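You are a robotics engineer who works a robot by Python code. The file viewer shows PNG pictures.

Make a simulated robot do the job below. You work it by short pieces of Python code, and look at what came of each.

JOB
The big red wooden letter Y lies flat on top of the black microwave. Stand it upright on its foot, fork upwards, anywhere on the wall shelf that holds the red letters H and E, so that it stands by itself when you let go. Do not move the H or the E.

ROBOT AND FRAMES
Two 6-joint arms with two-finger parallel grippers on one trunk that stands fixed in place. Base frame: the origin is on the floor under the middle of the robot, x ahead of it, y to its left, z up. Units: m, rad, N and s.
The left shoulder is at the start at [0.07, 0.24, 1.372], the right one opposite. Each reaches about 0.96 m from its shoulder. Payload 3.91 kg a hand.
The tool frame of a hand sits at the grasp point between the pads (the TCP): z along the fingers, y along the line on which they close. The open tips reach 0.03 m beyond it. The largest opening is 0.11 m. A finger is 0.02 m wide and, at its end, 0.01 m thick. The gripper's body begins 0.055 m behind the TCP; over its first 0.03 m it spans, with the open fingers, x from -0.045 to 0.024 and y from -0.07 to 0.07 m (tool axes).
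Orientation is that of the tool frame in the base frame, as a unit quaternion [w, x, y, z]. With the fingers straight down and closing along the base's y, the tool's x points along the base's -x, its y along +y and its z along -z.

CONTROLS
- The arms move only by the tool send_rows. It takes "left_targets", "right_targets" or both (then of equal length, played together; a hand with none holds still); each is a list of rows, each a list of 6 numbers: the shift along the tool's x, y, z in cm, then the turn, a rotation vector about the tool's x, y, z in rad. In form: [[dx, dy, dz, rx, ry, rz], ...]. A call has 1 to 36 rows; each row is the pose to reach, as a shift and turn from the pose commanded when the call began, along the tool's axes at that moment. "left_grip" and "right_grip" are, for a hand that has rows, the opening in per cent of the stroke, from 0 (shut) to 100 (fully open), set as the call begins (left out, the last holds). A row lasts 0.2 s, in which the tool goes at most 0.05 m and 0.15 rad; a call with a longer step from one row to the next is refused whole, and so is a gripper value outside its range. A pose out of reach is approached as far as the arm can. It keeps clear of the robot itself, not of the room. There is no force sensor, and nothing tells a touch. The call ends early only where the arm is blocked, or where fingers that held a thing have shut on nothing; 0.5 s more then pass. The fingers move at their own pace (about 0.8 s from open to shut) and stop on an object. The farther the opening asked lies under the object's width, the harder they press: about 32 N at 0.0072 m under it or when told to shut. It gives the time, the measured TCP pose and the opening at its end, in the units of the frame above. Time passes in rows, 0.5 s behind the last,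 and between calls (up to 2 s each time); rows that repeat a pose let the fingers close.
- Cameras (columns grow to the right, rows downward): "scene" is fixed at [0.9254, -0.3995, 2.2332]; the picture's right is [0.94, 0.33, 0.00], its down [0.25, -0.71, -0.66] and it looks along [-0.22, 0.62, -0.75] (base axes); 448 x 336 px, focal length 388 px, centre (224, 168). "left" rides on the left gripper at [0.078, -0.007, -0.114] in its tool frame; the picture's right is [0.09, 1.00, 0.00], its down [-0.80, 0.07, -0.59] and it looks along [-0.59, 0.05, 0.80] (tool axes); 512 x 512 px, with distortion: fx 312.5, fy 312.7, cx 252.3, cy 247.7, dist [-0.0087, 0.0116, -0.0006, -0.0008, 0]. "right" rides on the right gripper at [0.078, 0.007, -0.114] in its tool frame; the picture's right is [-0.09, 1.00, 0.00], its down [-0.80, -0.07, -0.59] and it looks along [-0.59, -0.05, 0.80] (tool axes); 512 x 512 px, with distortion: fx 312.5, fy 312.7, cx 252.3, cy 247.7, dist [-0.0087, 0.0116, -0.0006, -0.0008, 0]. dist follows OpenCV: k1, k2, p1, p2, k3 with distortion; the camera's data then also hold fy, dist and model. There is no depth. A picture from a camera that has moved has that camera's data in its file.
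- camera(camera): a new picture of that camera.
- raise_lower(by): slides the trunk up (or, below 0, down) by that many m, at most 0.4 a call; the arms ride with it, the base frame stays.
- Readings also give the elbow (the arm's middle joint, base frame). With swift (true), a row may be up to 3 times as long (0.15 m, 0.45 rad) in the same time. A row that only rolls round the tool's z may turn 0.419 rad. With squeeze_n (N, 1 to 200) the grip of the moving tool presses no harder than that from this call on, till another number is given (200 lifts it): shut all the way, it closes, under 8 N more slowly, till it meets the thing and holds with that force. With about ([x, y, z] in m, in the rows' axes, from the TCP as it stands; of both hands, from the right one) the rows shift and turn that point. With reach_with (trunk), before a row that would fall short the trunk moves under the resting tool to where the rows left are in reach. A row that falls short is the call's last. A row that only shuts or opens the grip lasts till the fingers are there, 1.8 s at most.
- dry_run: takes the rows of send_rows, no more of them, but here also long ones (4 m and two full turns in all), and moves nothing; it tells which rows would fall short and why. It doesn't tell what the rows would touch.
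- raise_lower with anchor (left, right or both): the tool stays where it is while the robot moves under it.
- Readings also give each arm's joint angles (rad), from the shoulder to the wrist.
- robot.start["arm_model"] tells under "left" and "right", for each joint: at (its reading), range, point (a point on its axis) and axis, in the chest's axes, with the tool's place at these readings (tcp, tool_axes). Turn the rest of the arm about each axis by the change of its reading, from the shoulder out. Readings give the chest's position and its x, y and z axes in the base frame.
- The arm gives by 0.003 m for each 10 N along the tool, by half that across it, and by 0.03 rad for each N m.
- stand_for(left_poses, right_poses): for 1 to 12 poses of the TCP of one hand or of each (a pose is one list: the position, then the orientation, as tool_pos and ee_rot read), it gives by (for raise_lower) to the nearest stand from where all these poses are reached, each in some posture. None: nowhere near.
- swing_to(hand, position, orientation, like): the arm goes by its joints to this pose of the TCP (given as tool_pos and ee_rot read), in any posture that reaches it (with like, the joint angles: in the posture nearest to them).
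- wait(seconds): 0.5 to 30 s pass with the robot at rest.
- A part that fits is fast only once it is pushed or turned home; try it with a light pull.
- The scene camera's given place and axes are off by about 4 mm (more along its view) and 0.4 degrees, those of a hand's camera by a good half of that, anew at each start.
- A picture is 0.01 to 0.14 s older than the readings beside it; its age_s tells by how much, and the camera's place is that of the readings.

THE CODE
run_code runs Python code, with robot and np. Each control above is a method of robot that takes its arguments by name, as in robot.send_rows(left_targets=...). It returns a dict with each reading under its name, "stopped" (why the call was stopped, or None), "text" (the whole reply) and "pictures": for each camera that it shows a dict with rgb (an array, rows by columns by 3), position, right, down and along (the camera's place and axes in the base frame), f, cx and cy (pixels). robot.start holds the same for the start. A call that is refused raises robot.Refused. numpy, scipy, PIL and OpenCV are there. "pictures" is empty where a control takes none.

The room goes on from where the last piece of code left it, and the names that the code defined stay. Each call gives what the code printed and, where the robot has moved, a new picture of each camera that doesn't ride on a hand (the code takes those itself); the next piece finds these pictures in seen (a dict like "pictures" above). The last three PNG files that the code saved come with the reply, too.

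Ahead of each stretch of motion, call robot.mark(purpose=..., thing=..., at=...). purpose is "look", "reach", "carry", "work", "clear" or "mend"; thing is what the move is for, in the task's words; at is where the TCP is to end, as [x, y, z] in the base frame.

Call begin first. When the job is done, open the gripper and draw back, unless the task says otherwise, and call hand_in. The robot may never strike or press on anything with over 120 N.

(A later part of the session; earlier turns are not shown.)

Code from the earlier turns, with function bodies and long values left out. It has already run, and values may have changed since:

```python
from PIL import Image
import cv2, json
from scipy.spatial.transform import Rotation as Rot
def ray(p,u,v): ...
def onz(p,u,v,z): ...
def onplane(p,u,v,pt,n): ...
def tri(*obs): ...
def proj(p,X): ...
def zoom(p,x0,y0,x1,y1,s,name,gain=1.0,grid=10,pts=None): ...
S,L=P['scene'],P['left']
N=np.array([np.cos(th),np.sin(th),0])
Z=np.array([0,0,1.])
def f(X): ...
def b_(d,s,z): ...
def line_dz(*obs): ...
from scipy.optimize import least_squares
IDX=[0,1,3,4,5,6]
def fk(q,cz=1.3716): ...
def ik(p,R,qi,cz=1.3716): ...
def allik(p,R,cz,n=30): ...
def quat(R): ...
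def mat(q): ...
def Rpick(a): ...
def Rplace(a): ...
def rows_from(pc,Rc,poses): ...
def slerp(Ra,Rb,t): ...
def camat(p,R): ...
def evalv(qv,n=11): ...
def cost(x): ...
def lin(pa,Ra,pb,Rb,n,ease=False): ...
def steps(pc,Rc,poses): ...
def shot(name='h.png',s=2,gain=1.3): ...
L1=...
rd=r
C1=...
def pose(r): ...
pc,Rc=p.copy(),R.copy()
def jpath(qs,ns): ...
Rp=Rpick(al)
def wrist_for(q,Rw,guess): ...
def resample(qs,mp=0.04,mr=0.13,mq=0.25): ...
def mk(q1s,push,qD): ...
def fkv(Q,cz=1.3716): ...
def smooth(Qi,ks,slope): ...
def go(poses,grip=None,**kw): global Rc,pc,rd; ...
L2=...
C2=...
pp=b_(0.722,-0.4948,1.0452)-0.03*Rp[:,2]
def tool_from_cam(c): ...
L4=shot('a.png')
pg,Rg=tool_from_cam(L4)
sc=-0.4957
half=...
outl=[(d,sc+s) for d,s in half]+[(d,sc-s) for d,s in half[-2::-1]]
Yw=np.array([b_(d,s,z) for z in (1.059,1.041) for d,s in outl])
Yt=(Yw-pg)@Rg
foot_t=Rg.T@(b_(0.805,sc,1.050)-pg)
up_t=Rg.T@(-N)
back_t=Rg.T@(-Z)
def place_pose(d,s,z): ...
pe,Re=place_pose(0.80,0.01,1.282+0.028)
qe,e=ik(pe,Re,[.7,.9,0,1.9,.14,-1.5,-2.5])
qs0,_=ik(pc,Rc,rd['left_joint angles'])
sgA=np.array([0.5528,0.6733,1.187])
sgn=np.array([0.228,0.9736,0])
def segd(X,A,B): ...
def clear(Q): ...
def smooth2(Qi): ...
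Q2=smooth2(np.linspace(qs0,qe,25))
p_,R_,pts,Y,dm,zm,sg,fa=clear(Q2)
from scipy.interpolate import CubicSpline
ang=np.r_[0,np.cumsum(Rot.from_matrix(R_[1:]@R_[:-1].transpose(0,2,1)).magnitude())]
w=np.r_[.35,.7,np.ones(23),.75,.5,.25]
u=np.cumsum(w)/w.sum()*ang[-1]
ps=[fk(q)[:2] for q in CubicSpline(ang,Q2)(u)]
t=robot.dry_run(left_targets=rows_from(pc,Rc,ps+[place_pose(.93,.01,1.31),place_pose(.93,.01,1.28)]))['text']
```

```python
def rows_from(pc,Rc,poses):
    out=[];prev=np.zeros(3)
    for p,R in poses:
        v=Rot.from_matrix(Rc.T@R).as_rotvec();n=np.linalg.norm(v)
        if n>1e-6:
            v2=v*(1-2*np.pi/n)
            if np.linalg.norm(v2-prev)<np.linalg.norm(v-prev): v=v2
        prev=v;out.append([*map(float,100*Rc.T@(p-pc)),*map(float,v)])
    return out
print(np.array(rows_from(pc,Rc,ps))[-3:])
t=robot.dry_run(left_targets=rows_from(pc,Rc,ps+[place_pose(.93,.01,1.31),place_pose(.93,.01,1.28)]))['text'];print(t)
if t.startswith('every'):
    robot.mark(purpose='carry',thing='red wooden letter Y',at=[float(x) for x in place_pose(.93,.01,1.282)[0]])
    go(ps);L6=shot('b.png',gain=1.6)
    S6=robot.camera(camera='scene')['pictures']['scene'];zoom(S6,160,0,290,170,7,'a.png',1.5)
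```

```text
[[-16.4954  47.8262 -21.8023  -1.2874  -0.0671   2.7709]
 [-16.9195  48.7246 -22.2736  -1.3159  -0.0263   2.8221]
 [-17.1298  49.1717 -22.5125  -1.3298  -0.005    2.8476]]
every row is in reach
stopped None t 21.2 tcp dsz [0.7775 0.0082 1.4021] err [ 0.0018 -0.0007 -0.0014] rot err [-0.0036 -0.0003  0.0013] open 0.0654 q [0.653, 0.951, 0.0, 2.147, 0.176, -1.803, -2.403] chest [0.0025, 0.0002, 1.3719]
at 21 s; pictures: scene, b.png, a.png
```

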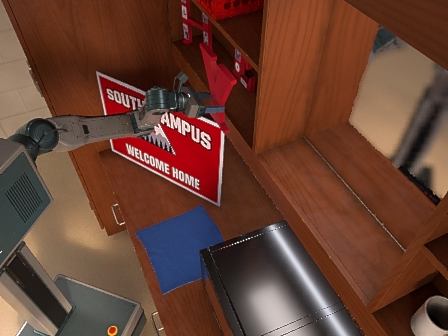

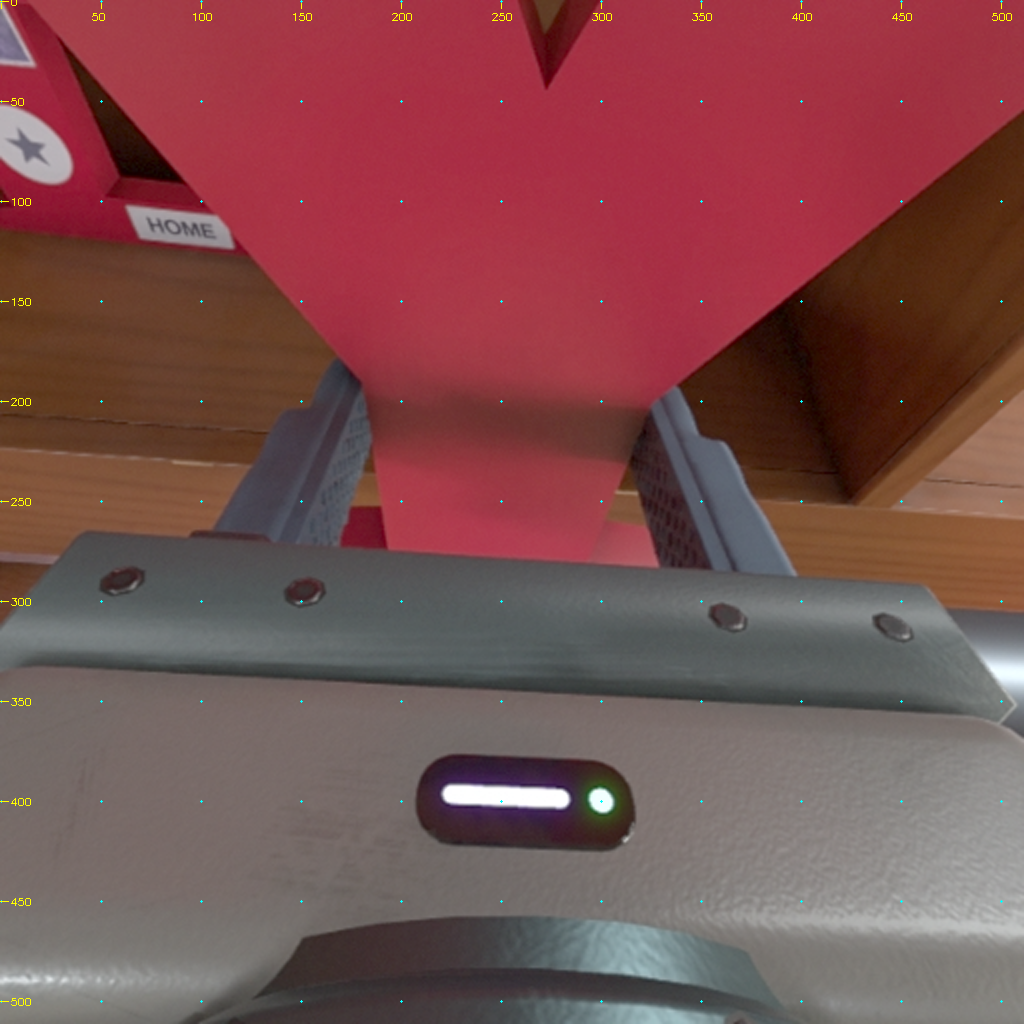

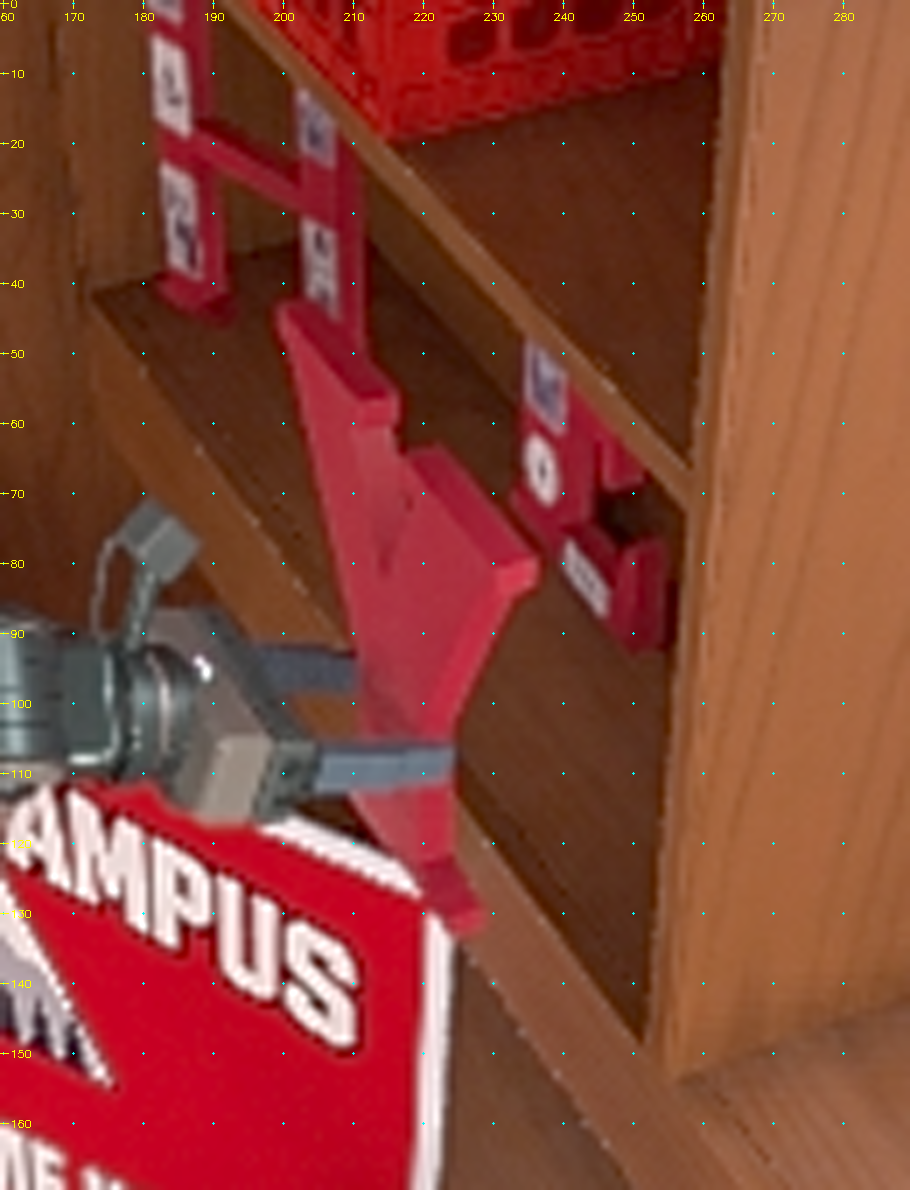

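```python
p6,R6=tool_from_cam(L6)
zoom(S6,160,0,290,170,7,'a.png',1.5,pts=proj(S6,p6+Yt@R6.T))
zoom(L6,0,30,160,290,4,'b.png',1.7)
zoom(L6,340,120,512,320,5,'c.png',1.9)
print('edge hand only',line_dz((L6,0,224.3),(L6,110,232),(L6,428,252),(L6,511,258),(L,442,268),(L,512,236)))
print('edge L6+S',line_dz((L6,0,224.3),(L6,110,232),(L6,428,252),(L6,511,258),(S,252,149),(S,256,155),(S,215,100.5),(S,221,108.5)))
print('corner',[f(x) if i==0 else x for i,x in enumerate(tri((L6,428,252),(S,252,149)))])
print('star',[f(x) if i==0 else x for i,x in enumerate(tri((L6,14,73.5),(S,236.8,67)))])
print('home br',[f(x) if i==0 else x for i,x in enumerate(tri((L6,117,124),(S,246.3,88)))])
for u,v in [(0,113.5),(60,120),(122,127),(0,224.3),(110,232),(428,252),(511,258),(397,150)]: print(u,v,f(onz(L6,u,v,1.282)))
print('foot',f(p6+R6@foot_t),'up',f(R6@up_t))
```

```text
edge hand only (array([0.8654, 1.2753]), array([-0.0019, -0.0015,  0.0018,  0.0019, -0.0013,  0.0011]))
edge L6+S (array([0.8414, 1.3097]), array([-0.0018, -0.0014,  0.0014,  0.0015,  0.0028,  0.0019, -0.0025,
       -0.0018]))
corner [array([ 0.8507, -0.1561,  1.2985]), [0.0003, 0.0003]]
star [array([0.985 , 0.2282, 1.3447]), [0.0009, 0.0009]]
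home br [array([0.9876, 0.1479, 1.2982]), [0.0003, 0.0003]]
0 113.5 [1.0082 0.285  1.282 ]
60 120 [1.0071 0.2204 1.282 ]
122 127 [1.0052 0.1514 1.282 ]
0 224.3 [0.8584 0.2175 1.282 ]
110 232 [0.8589 0.1248 1.282 ]
428 252 [ 0.8628 -0.1692  1.282 ]
511 258 [ 0.8629 -0.2525  1.282 ]
397 150 [ 1.0105 -0.1739  1.282 ]
foot [0.8036 0.0066 1.3104] up [-0.0028  0.0046  1.    ]
at 21 s; pictures: a.png, b.png, c.png
```

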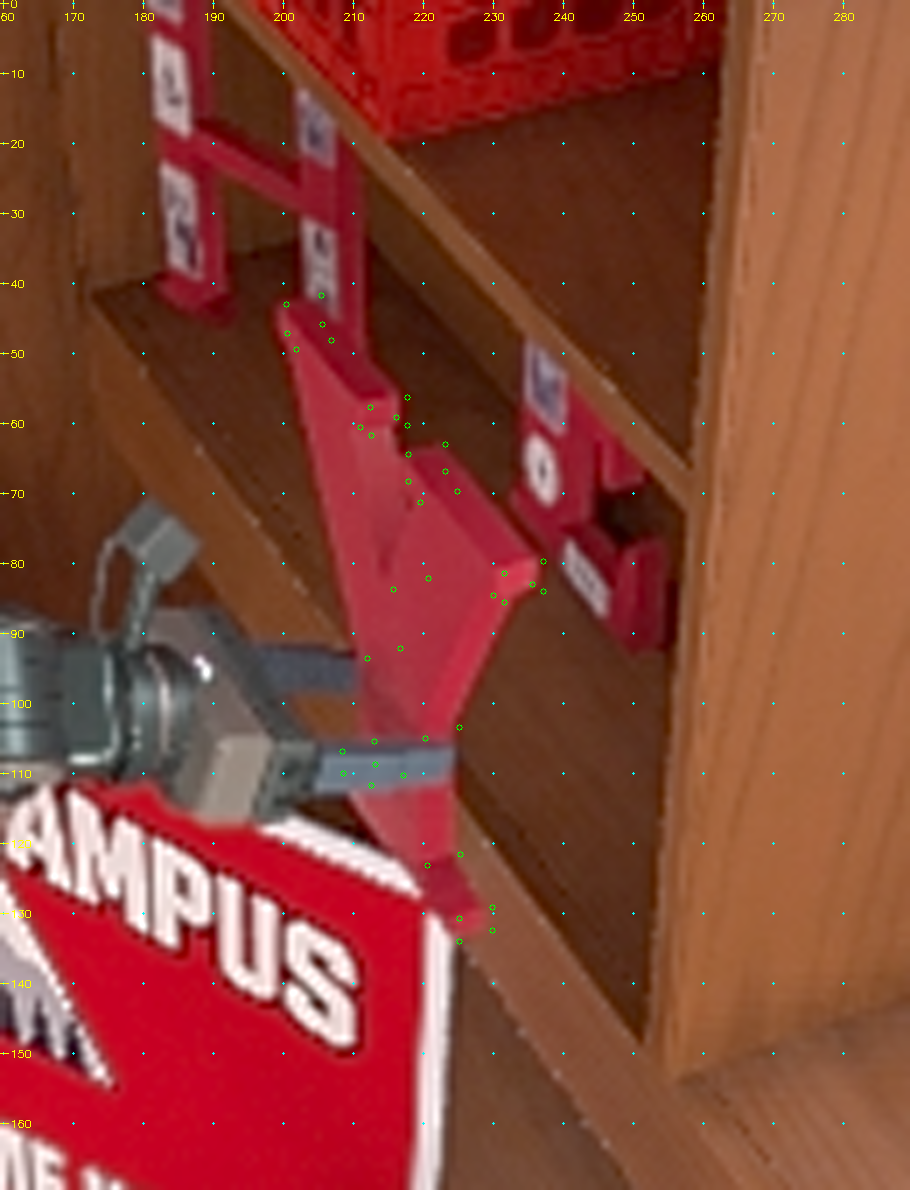

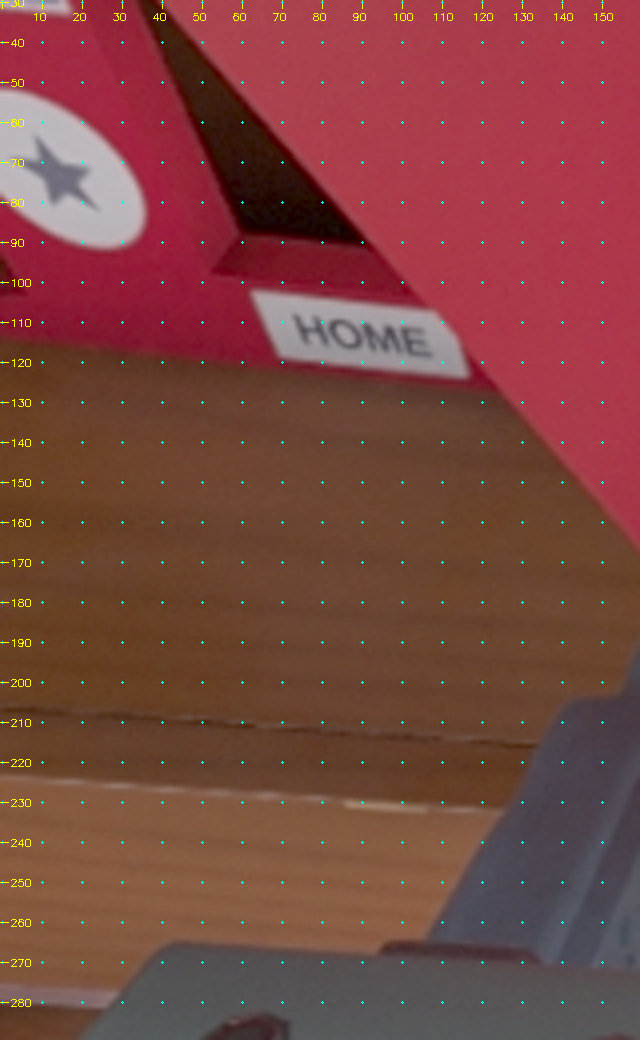

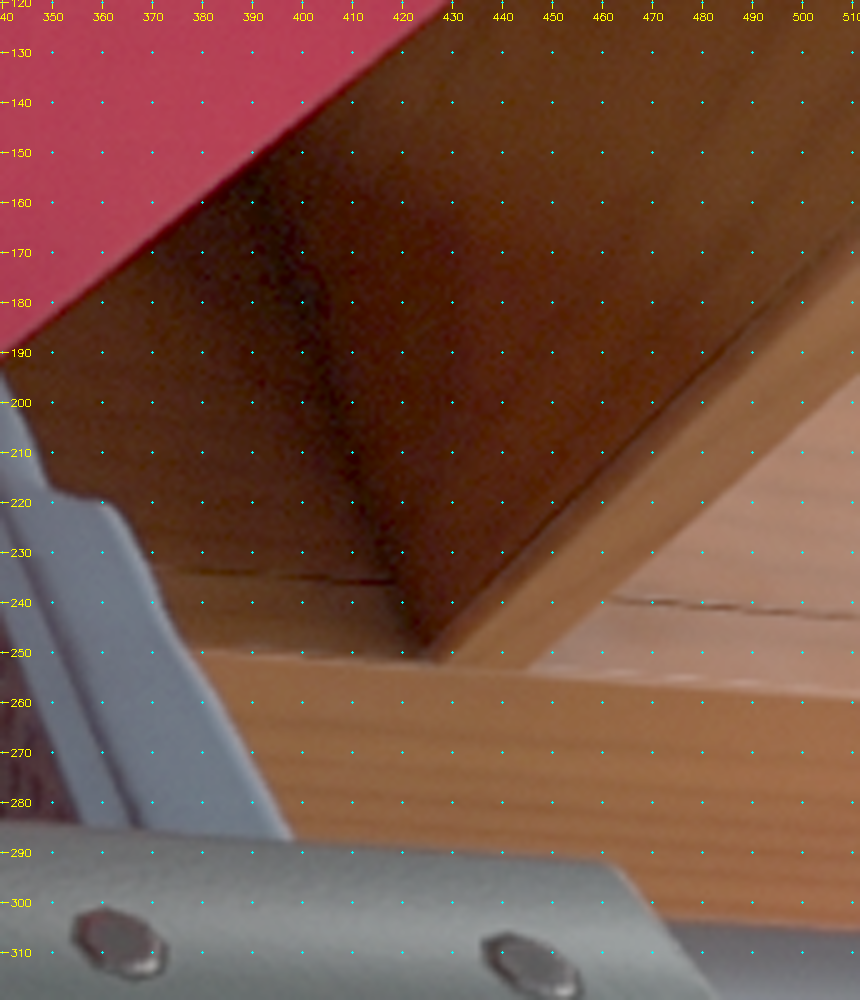

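```python
zoom(L,440,230,512,275,14,'a.png',1.4)
zoom(S,225,45,270,160,10,'b.png',1.6,grid=5)
for a,b in [((463.5,258),(106,231.6)),((478,250.6),(85.5,230.3))]:
    X,e=tri((L,*a),(L6,*b));print('scratch',f(X),e)
cams={'S':S,'L':L,'L1':L1,'L2':L2,'L6':L6}
obs={}
for k,(a,b) in C1.items(): obs[k]=[('L1',a),('S',b)]+([('L2',C2[k])] if k in C2 else [])
del obs['juncL'],obs['juncR']
obs['mw']=[('L1',(263,45)),('L',(142,223)),('S',(210,252))]
obs['scr1']=[('L',(463.5,258)),('L6',(106,231.6))]
obs['scr2']=[('L',(478,250.6)),('L6',(85.5,230.3))]
obs['cor']=[('L6',(427,252)),('S',(251.7,149))]
obs['cor2']=[('L6',(444,253.7)),('S',(255.5,154.5))]
obs['star']=[('L6',(14,73.5)),('S',(236.8,67))]
obs['home']=[('L6',(90,113.5)),('S',(243.3,82))]
obs['signb']=[('S',(219.3,205.6)),('L',(313.3,145))]
obs['cloth']=[('S',(162.7,293.7)),('L',(128.7,101.7))]
names=list(obs);X0=np.array([tri(*[(cams[c],*uv) for c,uv in obs[k]])[0] for k in names])
def adj(c,x):
    M=np.stack([c['right'],c['down'],c['along']],1);M2=M@Rot.from_rotvec(x[3:]).as_matrix();d=dict(c);d.update(position=c['position']+M@x[:3],right=M2[:,0],down=M2[:,1],along=M2[:,2]);return d
Yn=p6+Yt@R6.T;uvY=proj(S6,Yn)
held=[(int(np.argmin(np.linalg.norm(uvY-a,axis=1))),b) for a,b in [((200.5,43),(199,43)),((231.6,81.5),(230.5,80.6)),((237,79.8),(236,79.2)),((229.9,132.4),(228.3,132.3)),((229.9,129.2),(228.5,129.2))]]
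tips=[((.009,-.0551,.0285),(140.7,175.3)),((-.009,-.0551,.0285),(145.3,208.5)),((.009,.0551,.0285),(361.3,193.2)),((-.009,.0551,.0285),(350.8,224.5))]
pL,RL=tool_from_cam(L2)
def res(x):
    xs,xh=x[:6],x[6:12];X=x[12:].reshape(-1,3)
    cc={k:adj(c,xs if k=='S' else xh) for k,c in cams.items()}
    r=[xs/np.array([.004,.004,.008,.005,.005,.005]),xh/np.array([.002,.002,.004,.003,.003,.003])]
    for i,k in enumerate(names):
        for c,uv in obs[k]: r.append((proj(cc[c],X[i])[0]-uv)/(.5 if c=='S' else 1.))
    for i,uv in held: r.append((proj(cc['S'],Yn[i])[0]-uv)/.7)
    for X_,uv in tips: r.append((proj(cc['L2'],pL+RL@np.array(X_))[0]-uv)/2.)
    return np.concatenate(r)
s=least_squares(res,np.r_[np.zeros(12),X0.ravel()],loss='soft_l1')
xs,xh=s.x[:6],s.x[6:12];print(xs,xh,np.sqrt(np.mean(s.fun**2)))
for k,X in zip(names,s.x[12:].reshape(-1,3)): print(k,f(X))
```

```text
scratch [0.8578 0.127  1.2822] [0.0012, 0.0012]
scratch [0.8576 0.1446 1.282 ] [0.0013, 0.0013]
[ 0.0013  0.0004  0.0052 -0.0001  0.002   0.0003] [ 0.0012  0.0008 -0.0011 -0.0001  0.0005 -0.0004] 0.33167307628832526
topLL [ 0.5603 -0.3806  1.0596]
serLL [ 0.5741 -0.3801  1.0596]
topLR [ 0.5606 -0.4782  1.0551]
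topRL [ 0.5609 -0.5167  1.0591]
crotch [ 0.6426 -0.4944  1.0599]
stemL [ 0.7865 -0.4595  1.0588]
stemR [ 0.7872 -0.5274  1.0586]
fL1 [ 0.7914 -0.4234  1.0585]
fL [ 0.806  -0.423   1.0591]
fR [ 0.8069 -0.5641  1.0591]
fR1 [ 0.7915 -0.5637  1.0595]
mw [ 0.6217 -0.3156  1.0397]
scr1 [0.8582 0.1272 1.2822]
scr2 [0.8581 0.1449 1.282 ]
cor [ 0.8513 -0.158   1.2974]
cor2 [ 0.8554 -0.1796  1.2905]
star [0.9917 0.2322 1.3396]
home [0.9926 0.1748 1.3042]
signb [0.8152 0.0289 0.7636]
cloth [ 0.4367 -0.2594  0.7633]
at 21 s; pictures: a.png, b.png
```

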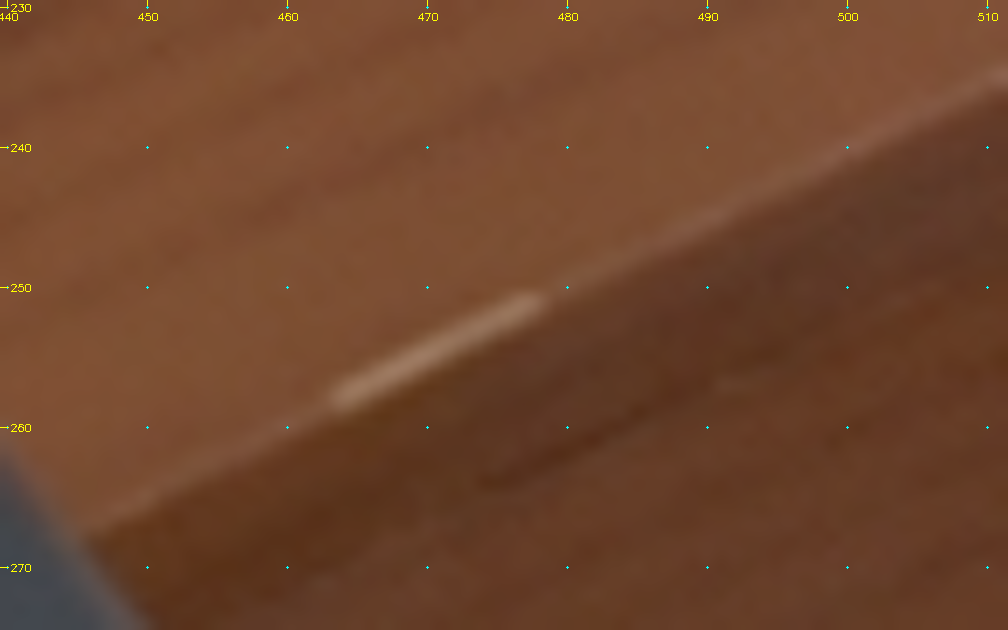

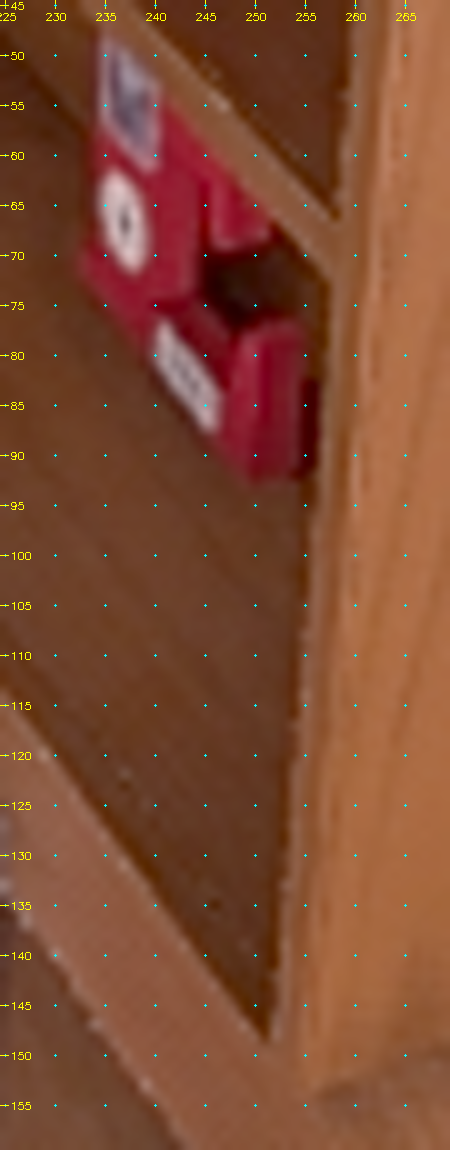

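```python
pi_,Ri_=place_pose(.935,0.003,1.312)
ps=lin(pc,Rc,pi_,Ri_,7,True)
t=robot.dry_run(left_targets=rows_from(pc,Rc,ps))['text'];print(t)
if t.startswith('every'):
    robot.mark(purpose='carry',thing='red wooden letter Y',at=[float(x) for x in place_pose(.935,.003,1.284)[0]])
    go(ps);L7=shot('b.png',gain=1.9)
    S7=robot.camera(camera='scene')['pictures']['scene'];zoom(S7,160,0,290,170,7,'a.png',1.5)
    p7,R7=tool_from_cam(L7);print('foot',f(p7+R7@foot_t),'up',f(R7@up_t))
```

```text
every row is in reach
stopped None t 23.1 tcp dsz [0.9109 0.0014 1.4057] err [ 0.0002 -0.0005  0.0002] rot err [-0.0061  0.0008  0.0018] open 0.0654 q [0.812, 0.831, 0.0, 1.724, 0.087, -1.504, -2.604] chest [0.0034, 0.0004, 1.3712]
foot [ 0.9379 -0.0005  1.3141] up [-0.0031  0.004   1.    ]
at 23 s; pictures: scene, b.png, a.png
```

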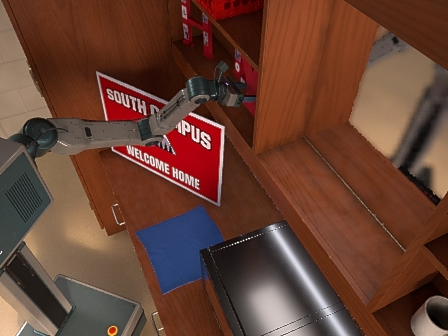

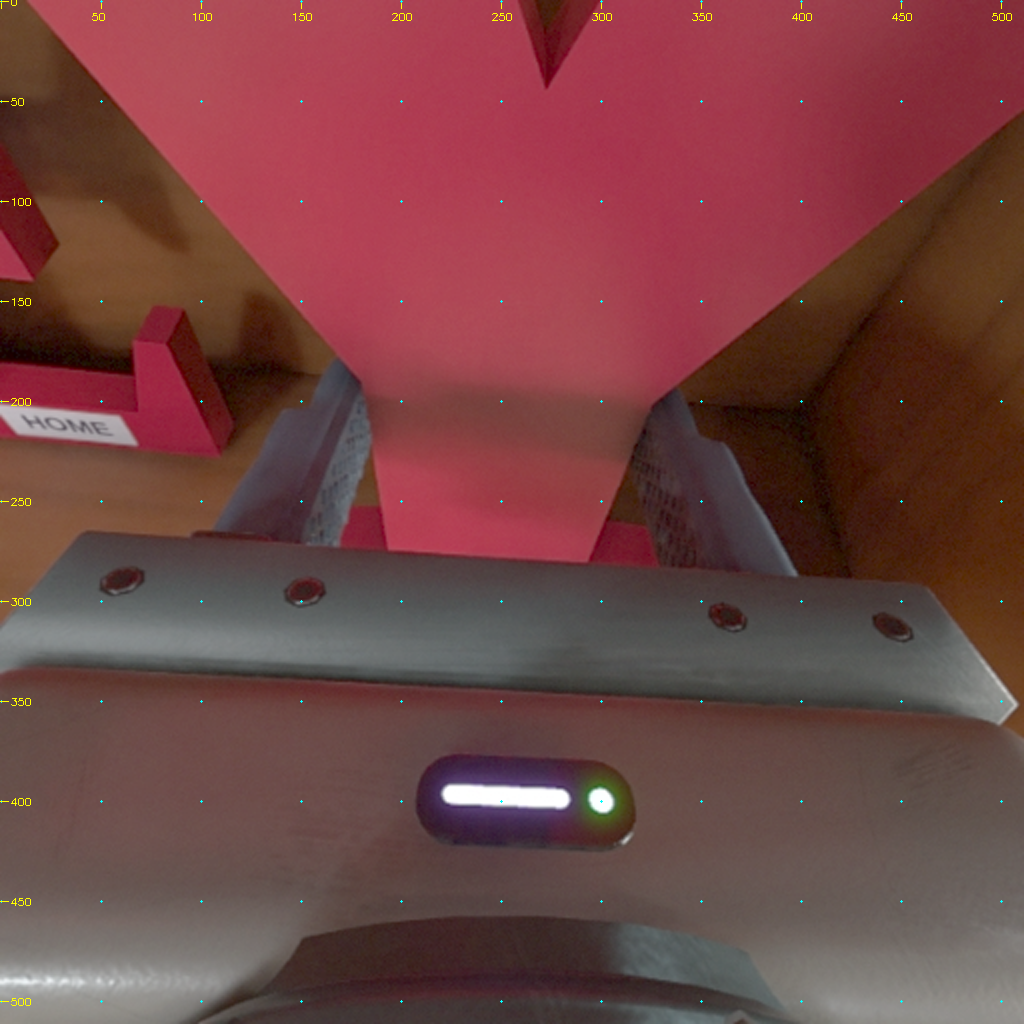

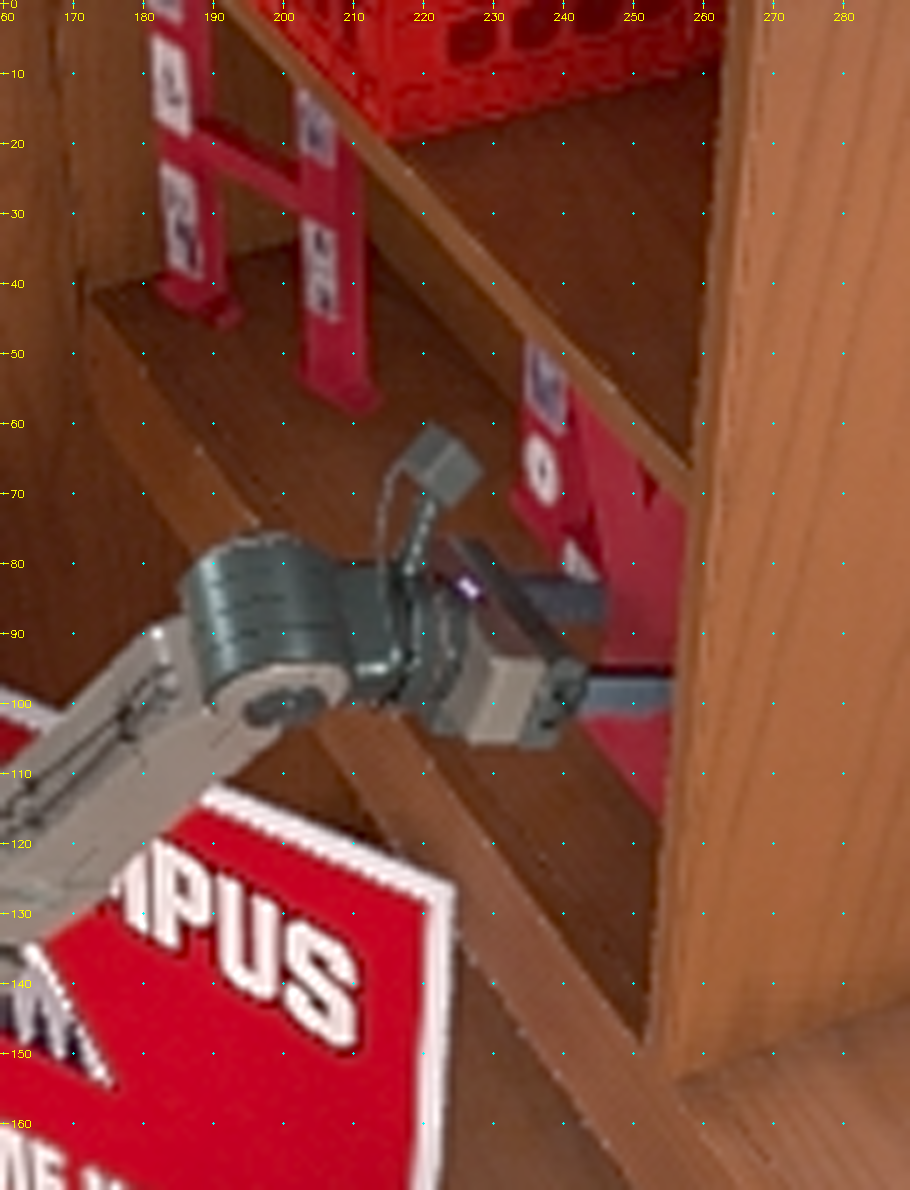

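```python
zoom(L6,45,85,135,135,12,'a.png',1.7,grid=5)
zoom(L7,0,175,125,240,9,'b.png',1.9,grid=5)
zoom(L,470,295,512,360,14,'c.png',1.7,grid=5)
for a,b in [((117,124),(68.8,222.3))]:
    for h in (np.zeros(6),xh):
        A,B=adj(L6,h),adj(L7,h)
        X,e=tri((A,*a),(B,*b));print(f(X),e,[f(onplane(B,u,v,X,N)) for u,v in [(70,225),(109.5,227.5),(0,218)]])
        X,e=tri((adj(L,h),492,320),(B,109.5,227.5));print('E corner',f(X),e)
```

```text
[0.9958 0.1516 1.2923] [0.0002, 0.0002] [array([0.9958, 0.1519, 1.2883]), array([0.9958, 0.1179, 1.2889]), array([0.9958, 0.2089, 1.2909])]
E corner [0.9986 0.1196 1.2847] [0.0003, 0.0003]
[0.9946 0.1503 1.2927] [0.0002, 0.0002] [array([0.9946, 0.1506, 1.2887]), array([0.9946, 0.1166, 1.2894]), array([0.9946, 0.2076, 1.2913])]
E corner [0.9981 0.1196 1.2858] [0.0013, 0.0013]
at 23 s; pictures: a.png, b.png, c.png
```

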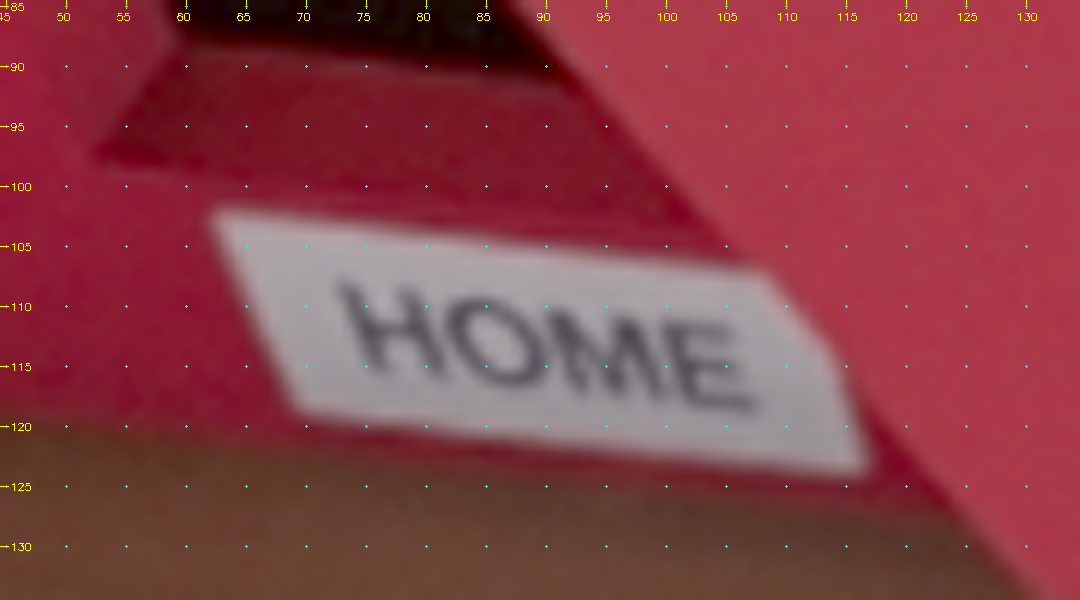

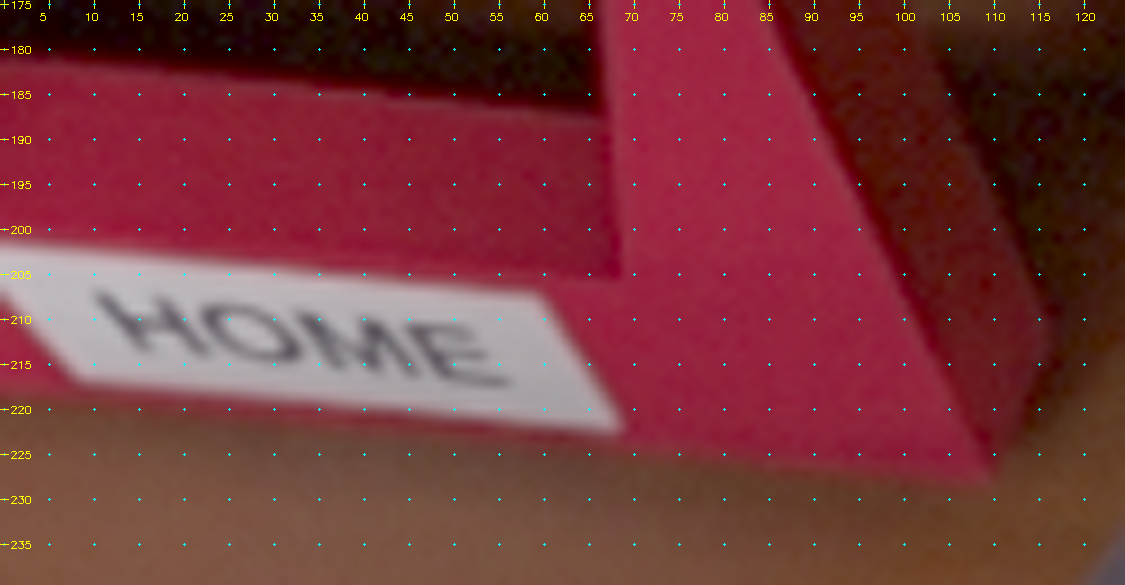

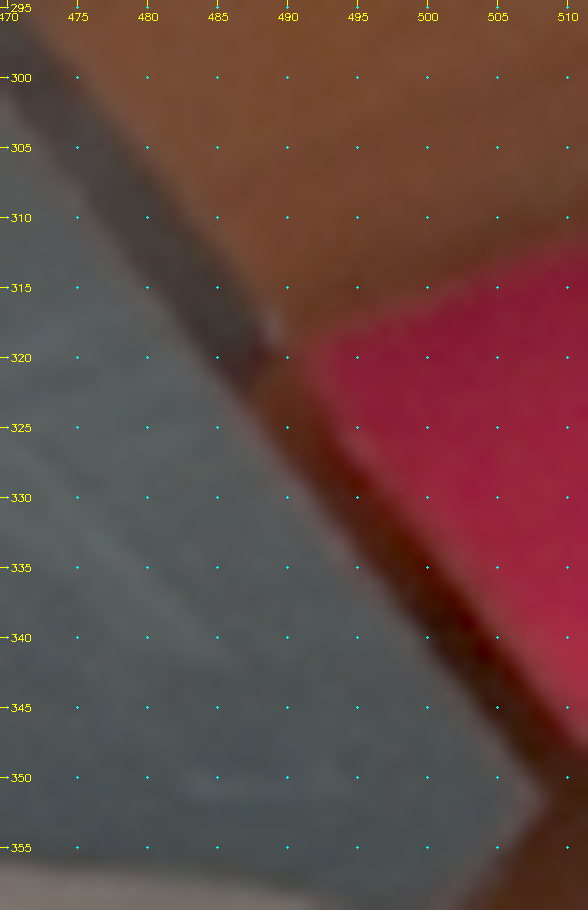

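```python
Rfix=Rot.from_rotvec(np.cross(R7@up_t,Z)).as_matrix()
def pp2(z):
    R=Rfix@Ri_;return b_(.935,.003,z)-R@foot_t,R
def status(name='b.png'):
    c=shot(name,gain=1.9);p,R=tool_from_cam(c);print('foot',f(p+R@foot_t),'cmd',f(pc+Rc@foot_t),'up',f(R@up_t));return c
robot.mark(purpose='carry',thing='red wooden letter Y',at=[float(x) for x in pp2(1.285)[0]])
go([pp2(z) for z in [1.307,1.300,1.294,1.290,1.287,1.285]])
L8=status()
def shift(A,B,box):
    x0,y0,x1,y1=box
    a=cv2.cvtColor(A['rgb'],cv2.COLOR_RGB2GRAY)[y0:y1,x0:x1].astype(np.float32);b=cv2.cvtColor(B['rgb'],cv2.COLOR_RGB2GRAY)[y0:y1,x0:x1].astype(np.float32)
    W=np.eye(2,3,dtype=np.float32)
    try: return cv2.findTransformECC(a,b,W,cv2.MOTION_TRANSLATION)[1][:,2]
    except Exception as e: return None
print('crotch shift',shift(L7,L8,(250,5,300,55)))
```

```text
stopped None t 24.7 tcp dsz [0.9108 0.0012 1.383 ] err [-0.0002 -0.0003  0.0044] rot err [-0.0026 -0.0132 -0.0001] open 0.0654 q [0.745, 0.838, 0.0, 1.735, 0.077, -1.459, -2.562] chest [0.0012, -0.0013, 1.3716]
foot [ 0.9378 -0.      1.2905] cmd [0.935 0.003 1.285] up [-0.0133 -0.003   0.9998]
crotch shift [ 0.0286 -0.0865]
at 25 s; pictures: scene, b.png
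```

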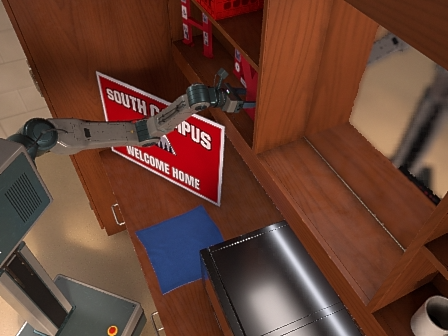

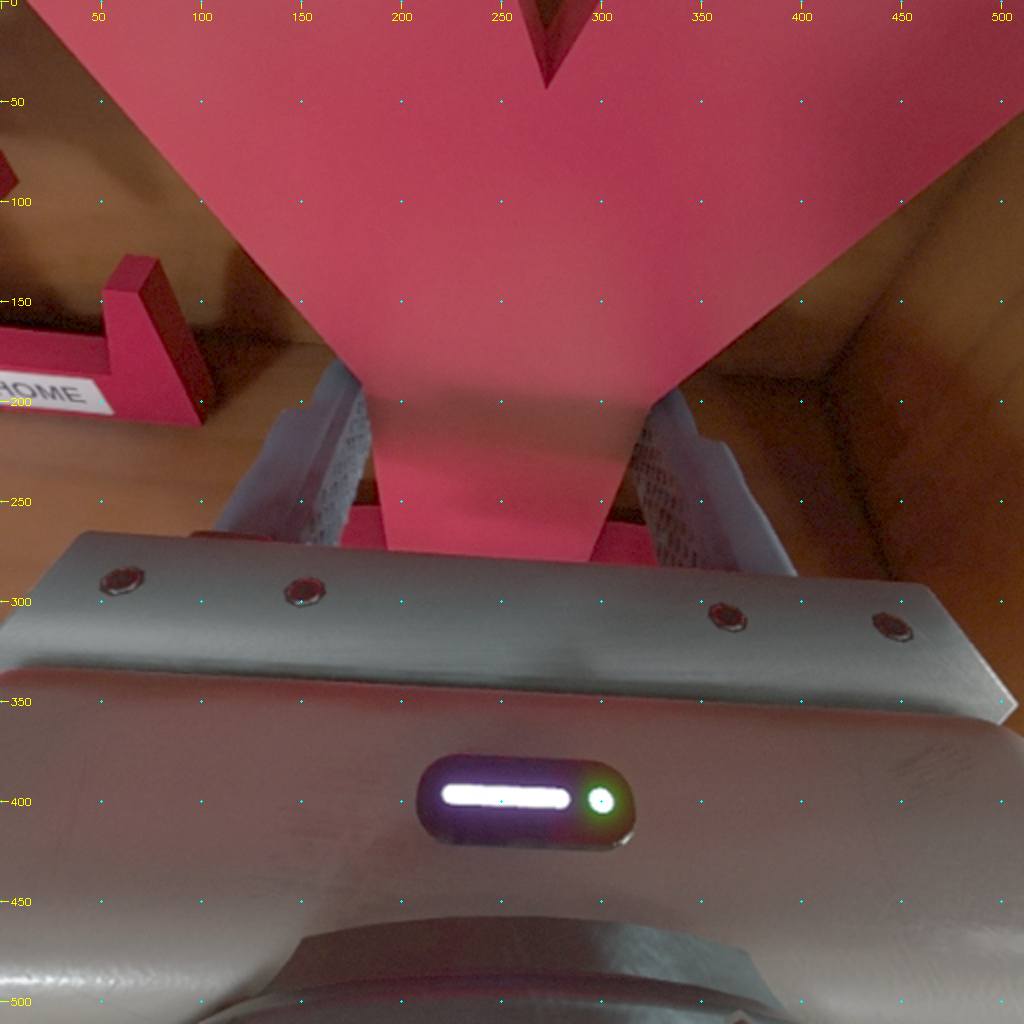

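```python
robot.mark(purpose='carry',thing='red wooden letter Y',at=[float(x) for x in pp2(1.287)[0]])
go([pp2(1.287)])
L9=status('a.png')
p9,R9=tool_from_cam(L9);u9=f(R9@up_t)
if abs(u9[0])<0.015 and f(p9+R9@foot_t)[2]<1.2915:
    robot.mark(purpose='clear',thing='red wooden letter Y',at=[float(x) for x in pc])
    go([(pc,Rc)],grip=82)
    L10=status('b.png')
    print('crotch shift',shift(L9,L10,(250,5,300,55)))
```

```text
stopped None t 25.3 tcp dsz [0.9113 0.0012 1.3831] err [ 0.0003 -0.0003  0.0025] rot err [-0.0019 -0.0087  0.0017] open 0.0654 q [0.749, 0.84, 0.0, 1.733, 0.082, -1.466, -2.564] chest [0.0035, -0.0003, 1.3719]
foot [ 0.9368 -0.0002  1.2896] cmd [0.935 0.003 1.287] up [-0.0066 -0.0006  1.    ]
stopped None t 26.1 tcp dsz [0.911  0.001  1.3826] err [-0.     -0.0005  0.002 ] rot err [ 0.0023 -0.0014 -0.0004] open 0.0905 q [0.754, 0.836, 0.0, 1.731, 0.082, -1.475, -2.574] chest [0.0031, -0.0004, 1.3719]
foot [ 0.9368 -0.0001  1.2897] cmd [0.935 0.003 1.287] up [ 0.0011 -0.0056  1.0001]
crotch shift [-1.846  -3.4668]
at 26 s; pictures: scene, a.png, b.png
```

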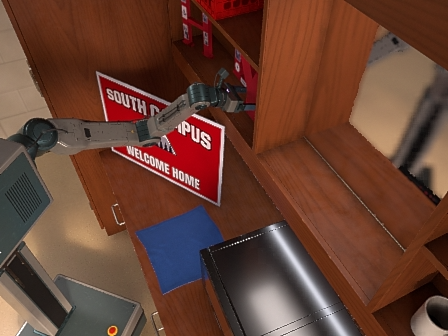

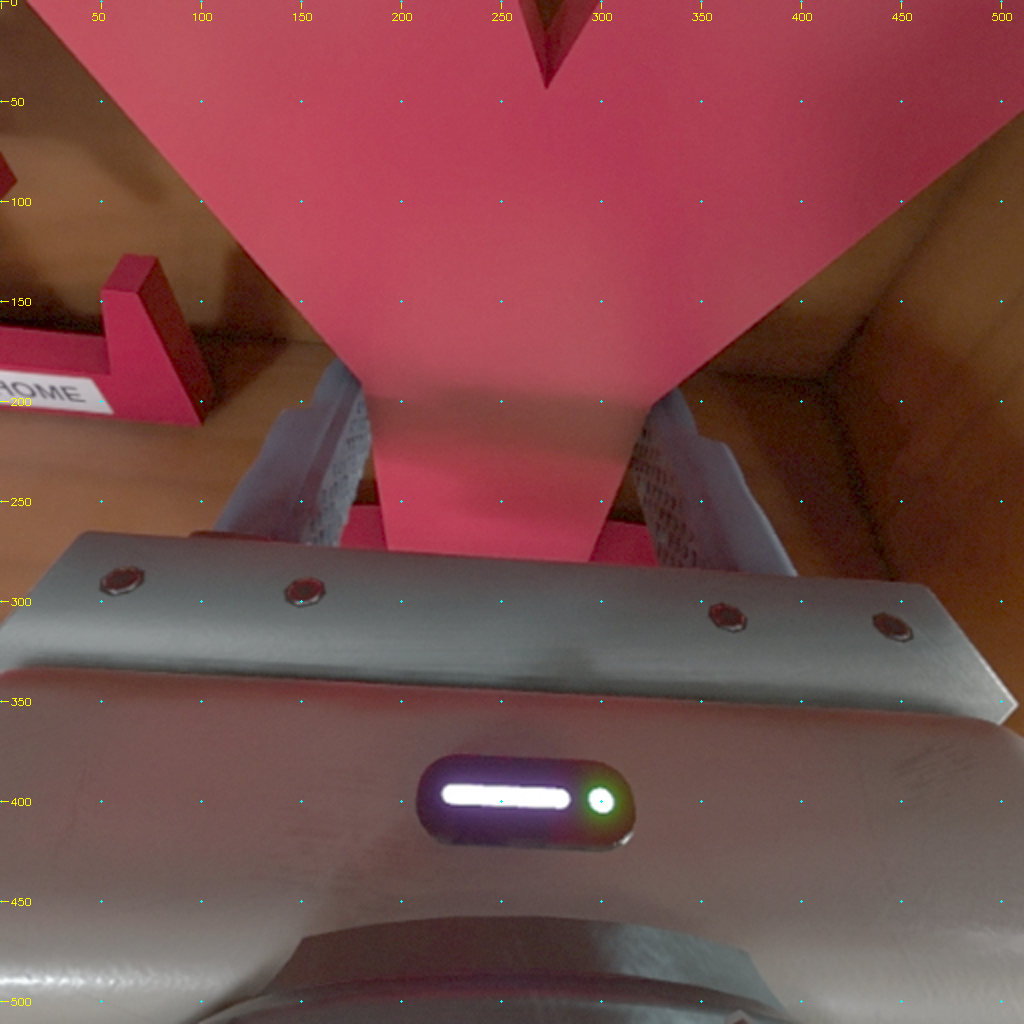

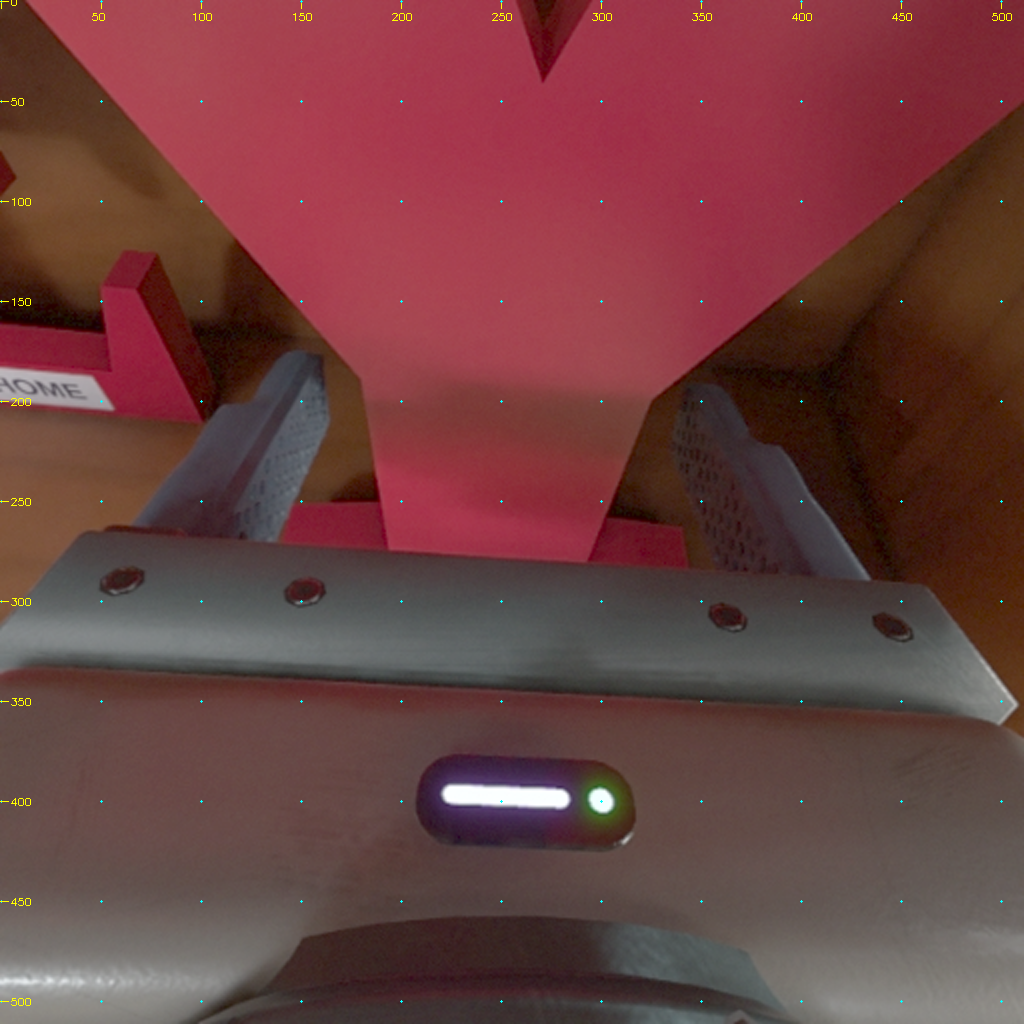

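```python
pb=pc-0.17*N
ps=lin(pc,Rc,pb,Rc,7,True)
t=robot.dry_run(left_targets=rows_from(pc,Rc,ps))['text'];print(t)
if t.startswith('every'):
    robot.mark(purpose='clear',thing='red wooden letter Y',at=[float(x) for x in pb])
    go(ps,grip=100)
    L11=robot.camera(camera='left')['pictures']['left']
    pY,RY=place_pose(.9368,0,1.2896);YY=pY+Yt@RY.T
    zoom(L11,0,0,512,300,2,'b.png',1.8,grid=0,pts=proj(L11,YY[:21]))
    S11=robot.camera(camera='scene')['pictures']['scene']
    Image.fromarray(cv2.resize(np.hstack([S['rgb'][0:215,90:290],S11['rgb'][0:215,90:290]]),None,fx=3.5,fy=3.5,interpolation=cv2.INTER_CUBIC)).save('a.png')
    print('H',shift(S,S11,(178,0,216,48)),'E',shift(S,S11,(229,46,241,72)),'sign',shift(S,S11,(160,160,228,210)))
```

```text
every row is in reach
stopped None t 28.5 tcp dsz [0.7387 0.001  1.384 ] err [-0.0023 -0.0006  0.0034] rot err [ 0.004   0.0027 -0.0001] open 0.1097 q [0.607, 0.904, 0.0, 2.251, 0.12, -1.888, -2.402] chest [0.002, -0.0008, 1.3723]
H [-0.0255 -0.1171] E [-0.029  0.022] sign [0.0053 0.0147]
at 29 s; pictures: scene, b.png, a.png
```

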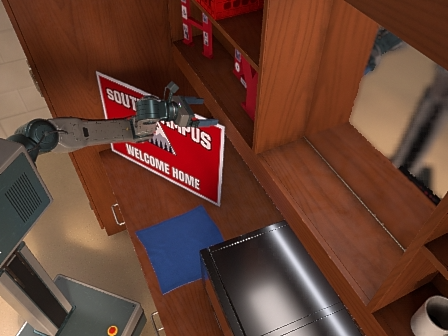

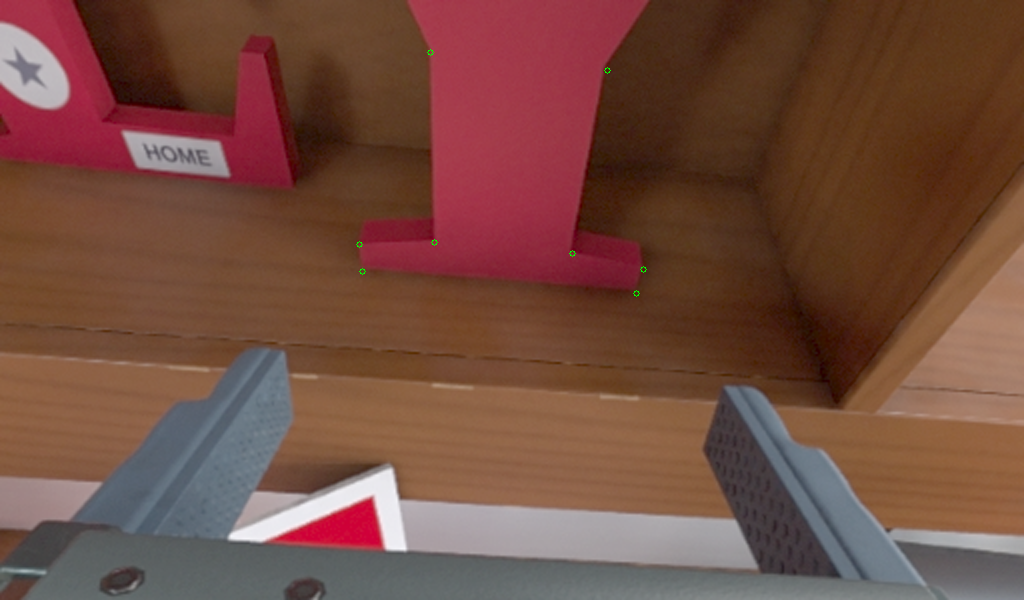

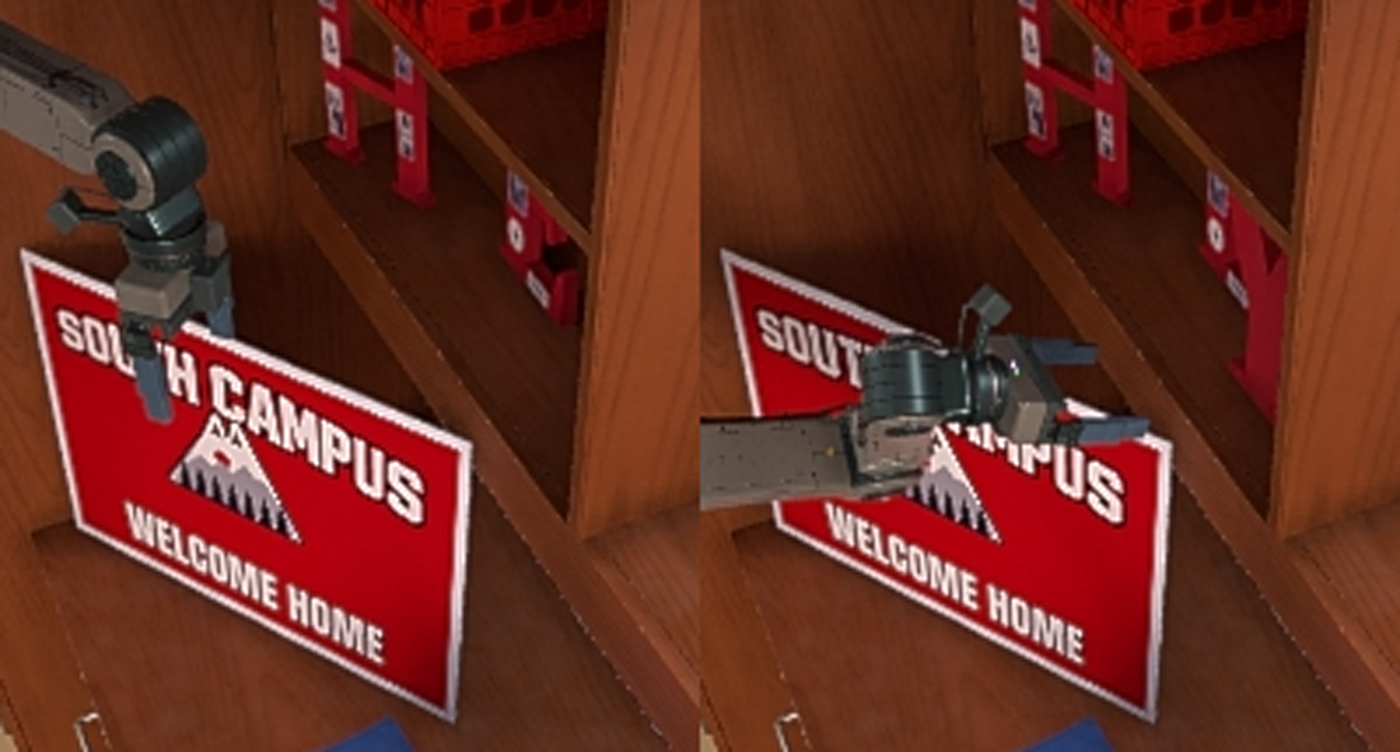

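Request:
hand_in()

```text
Handed in.
```

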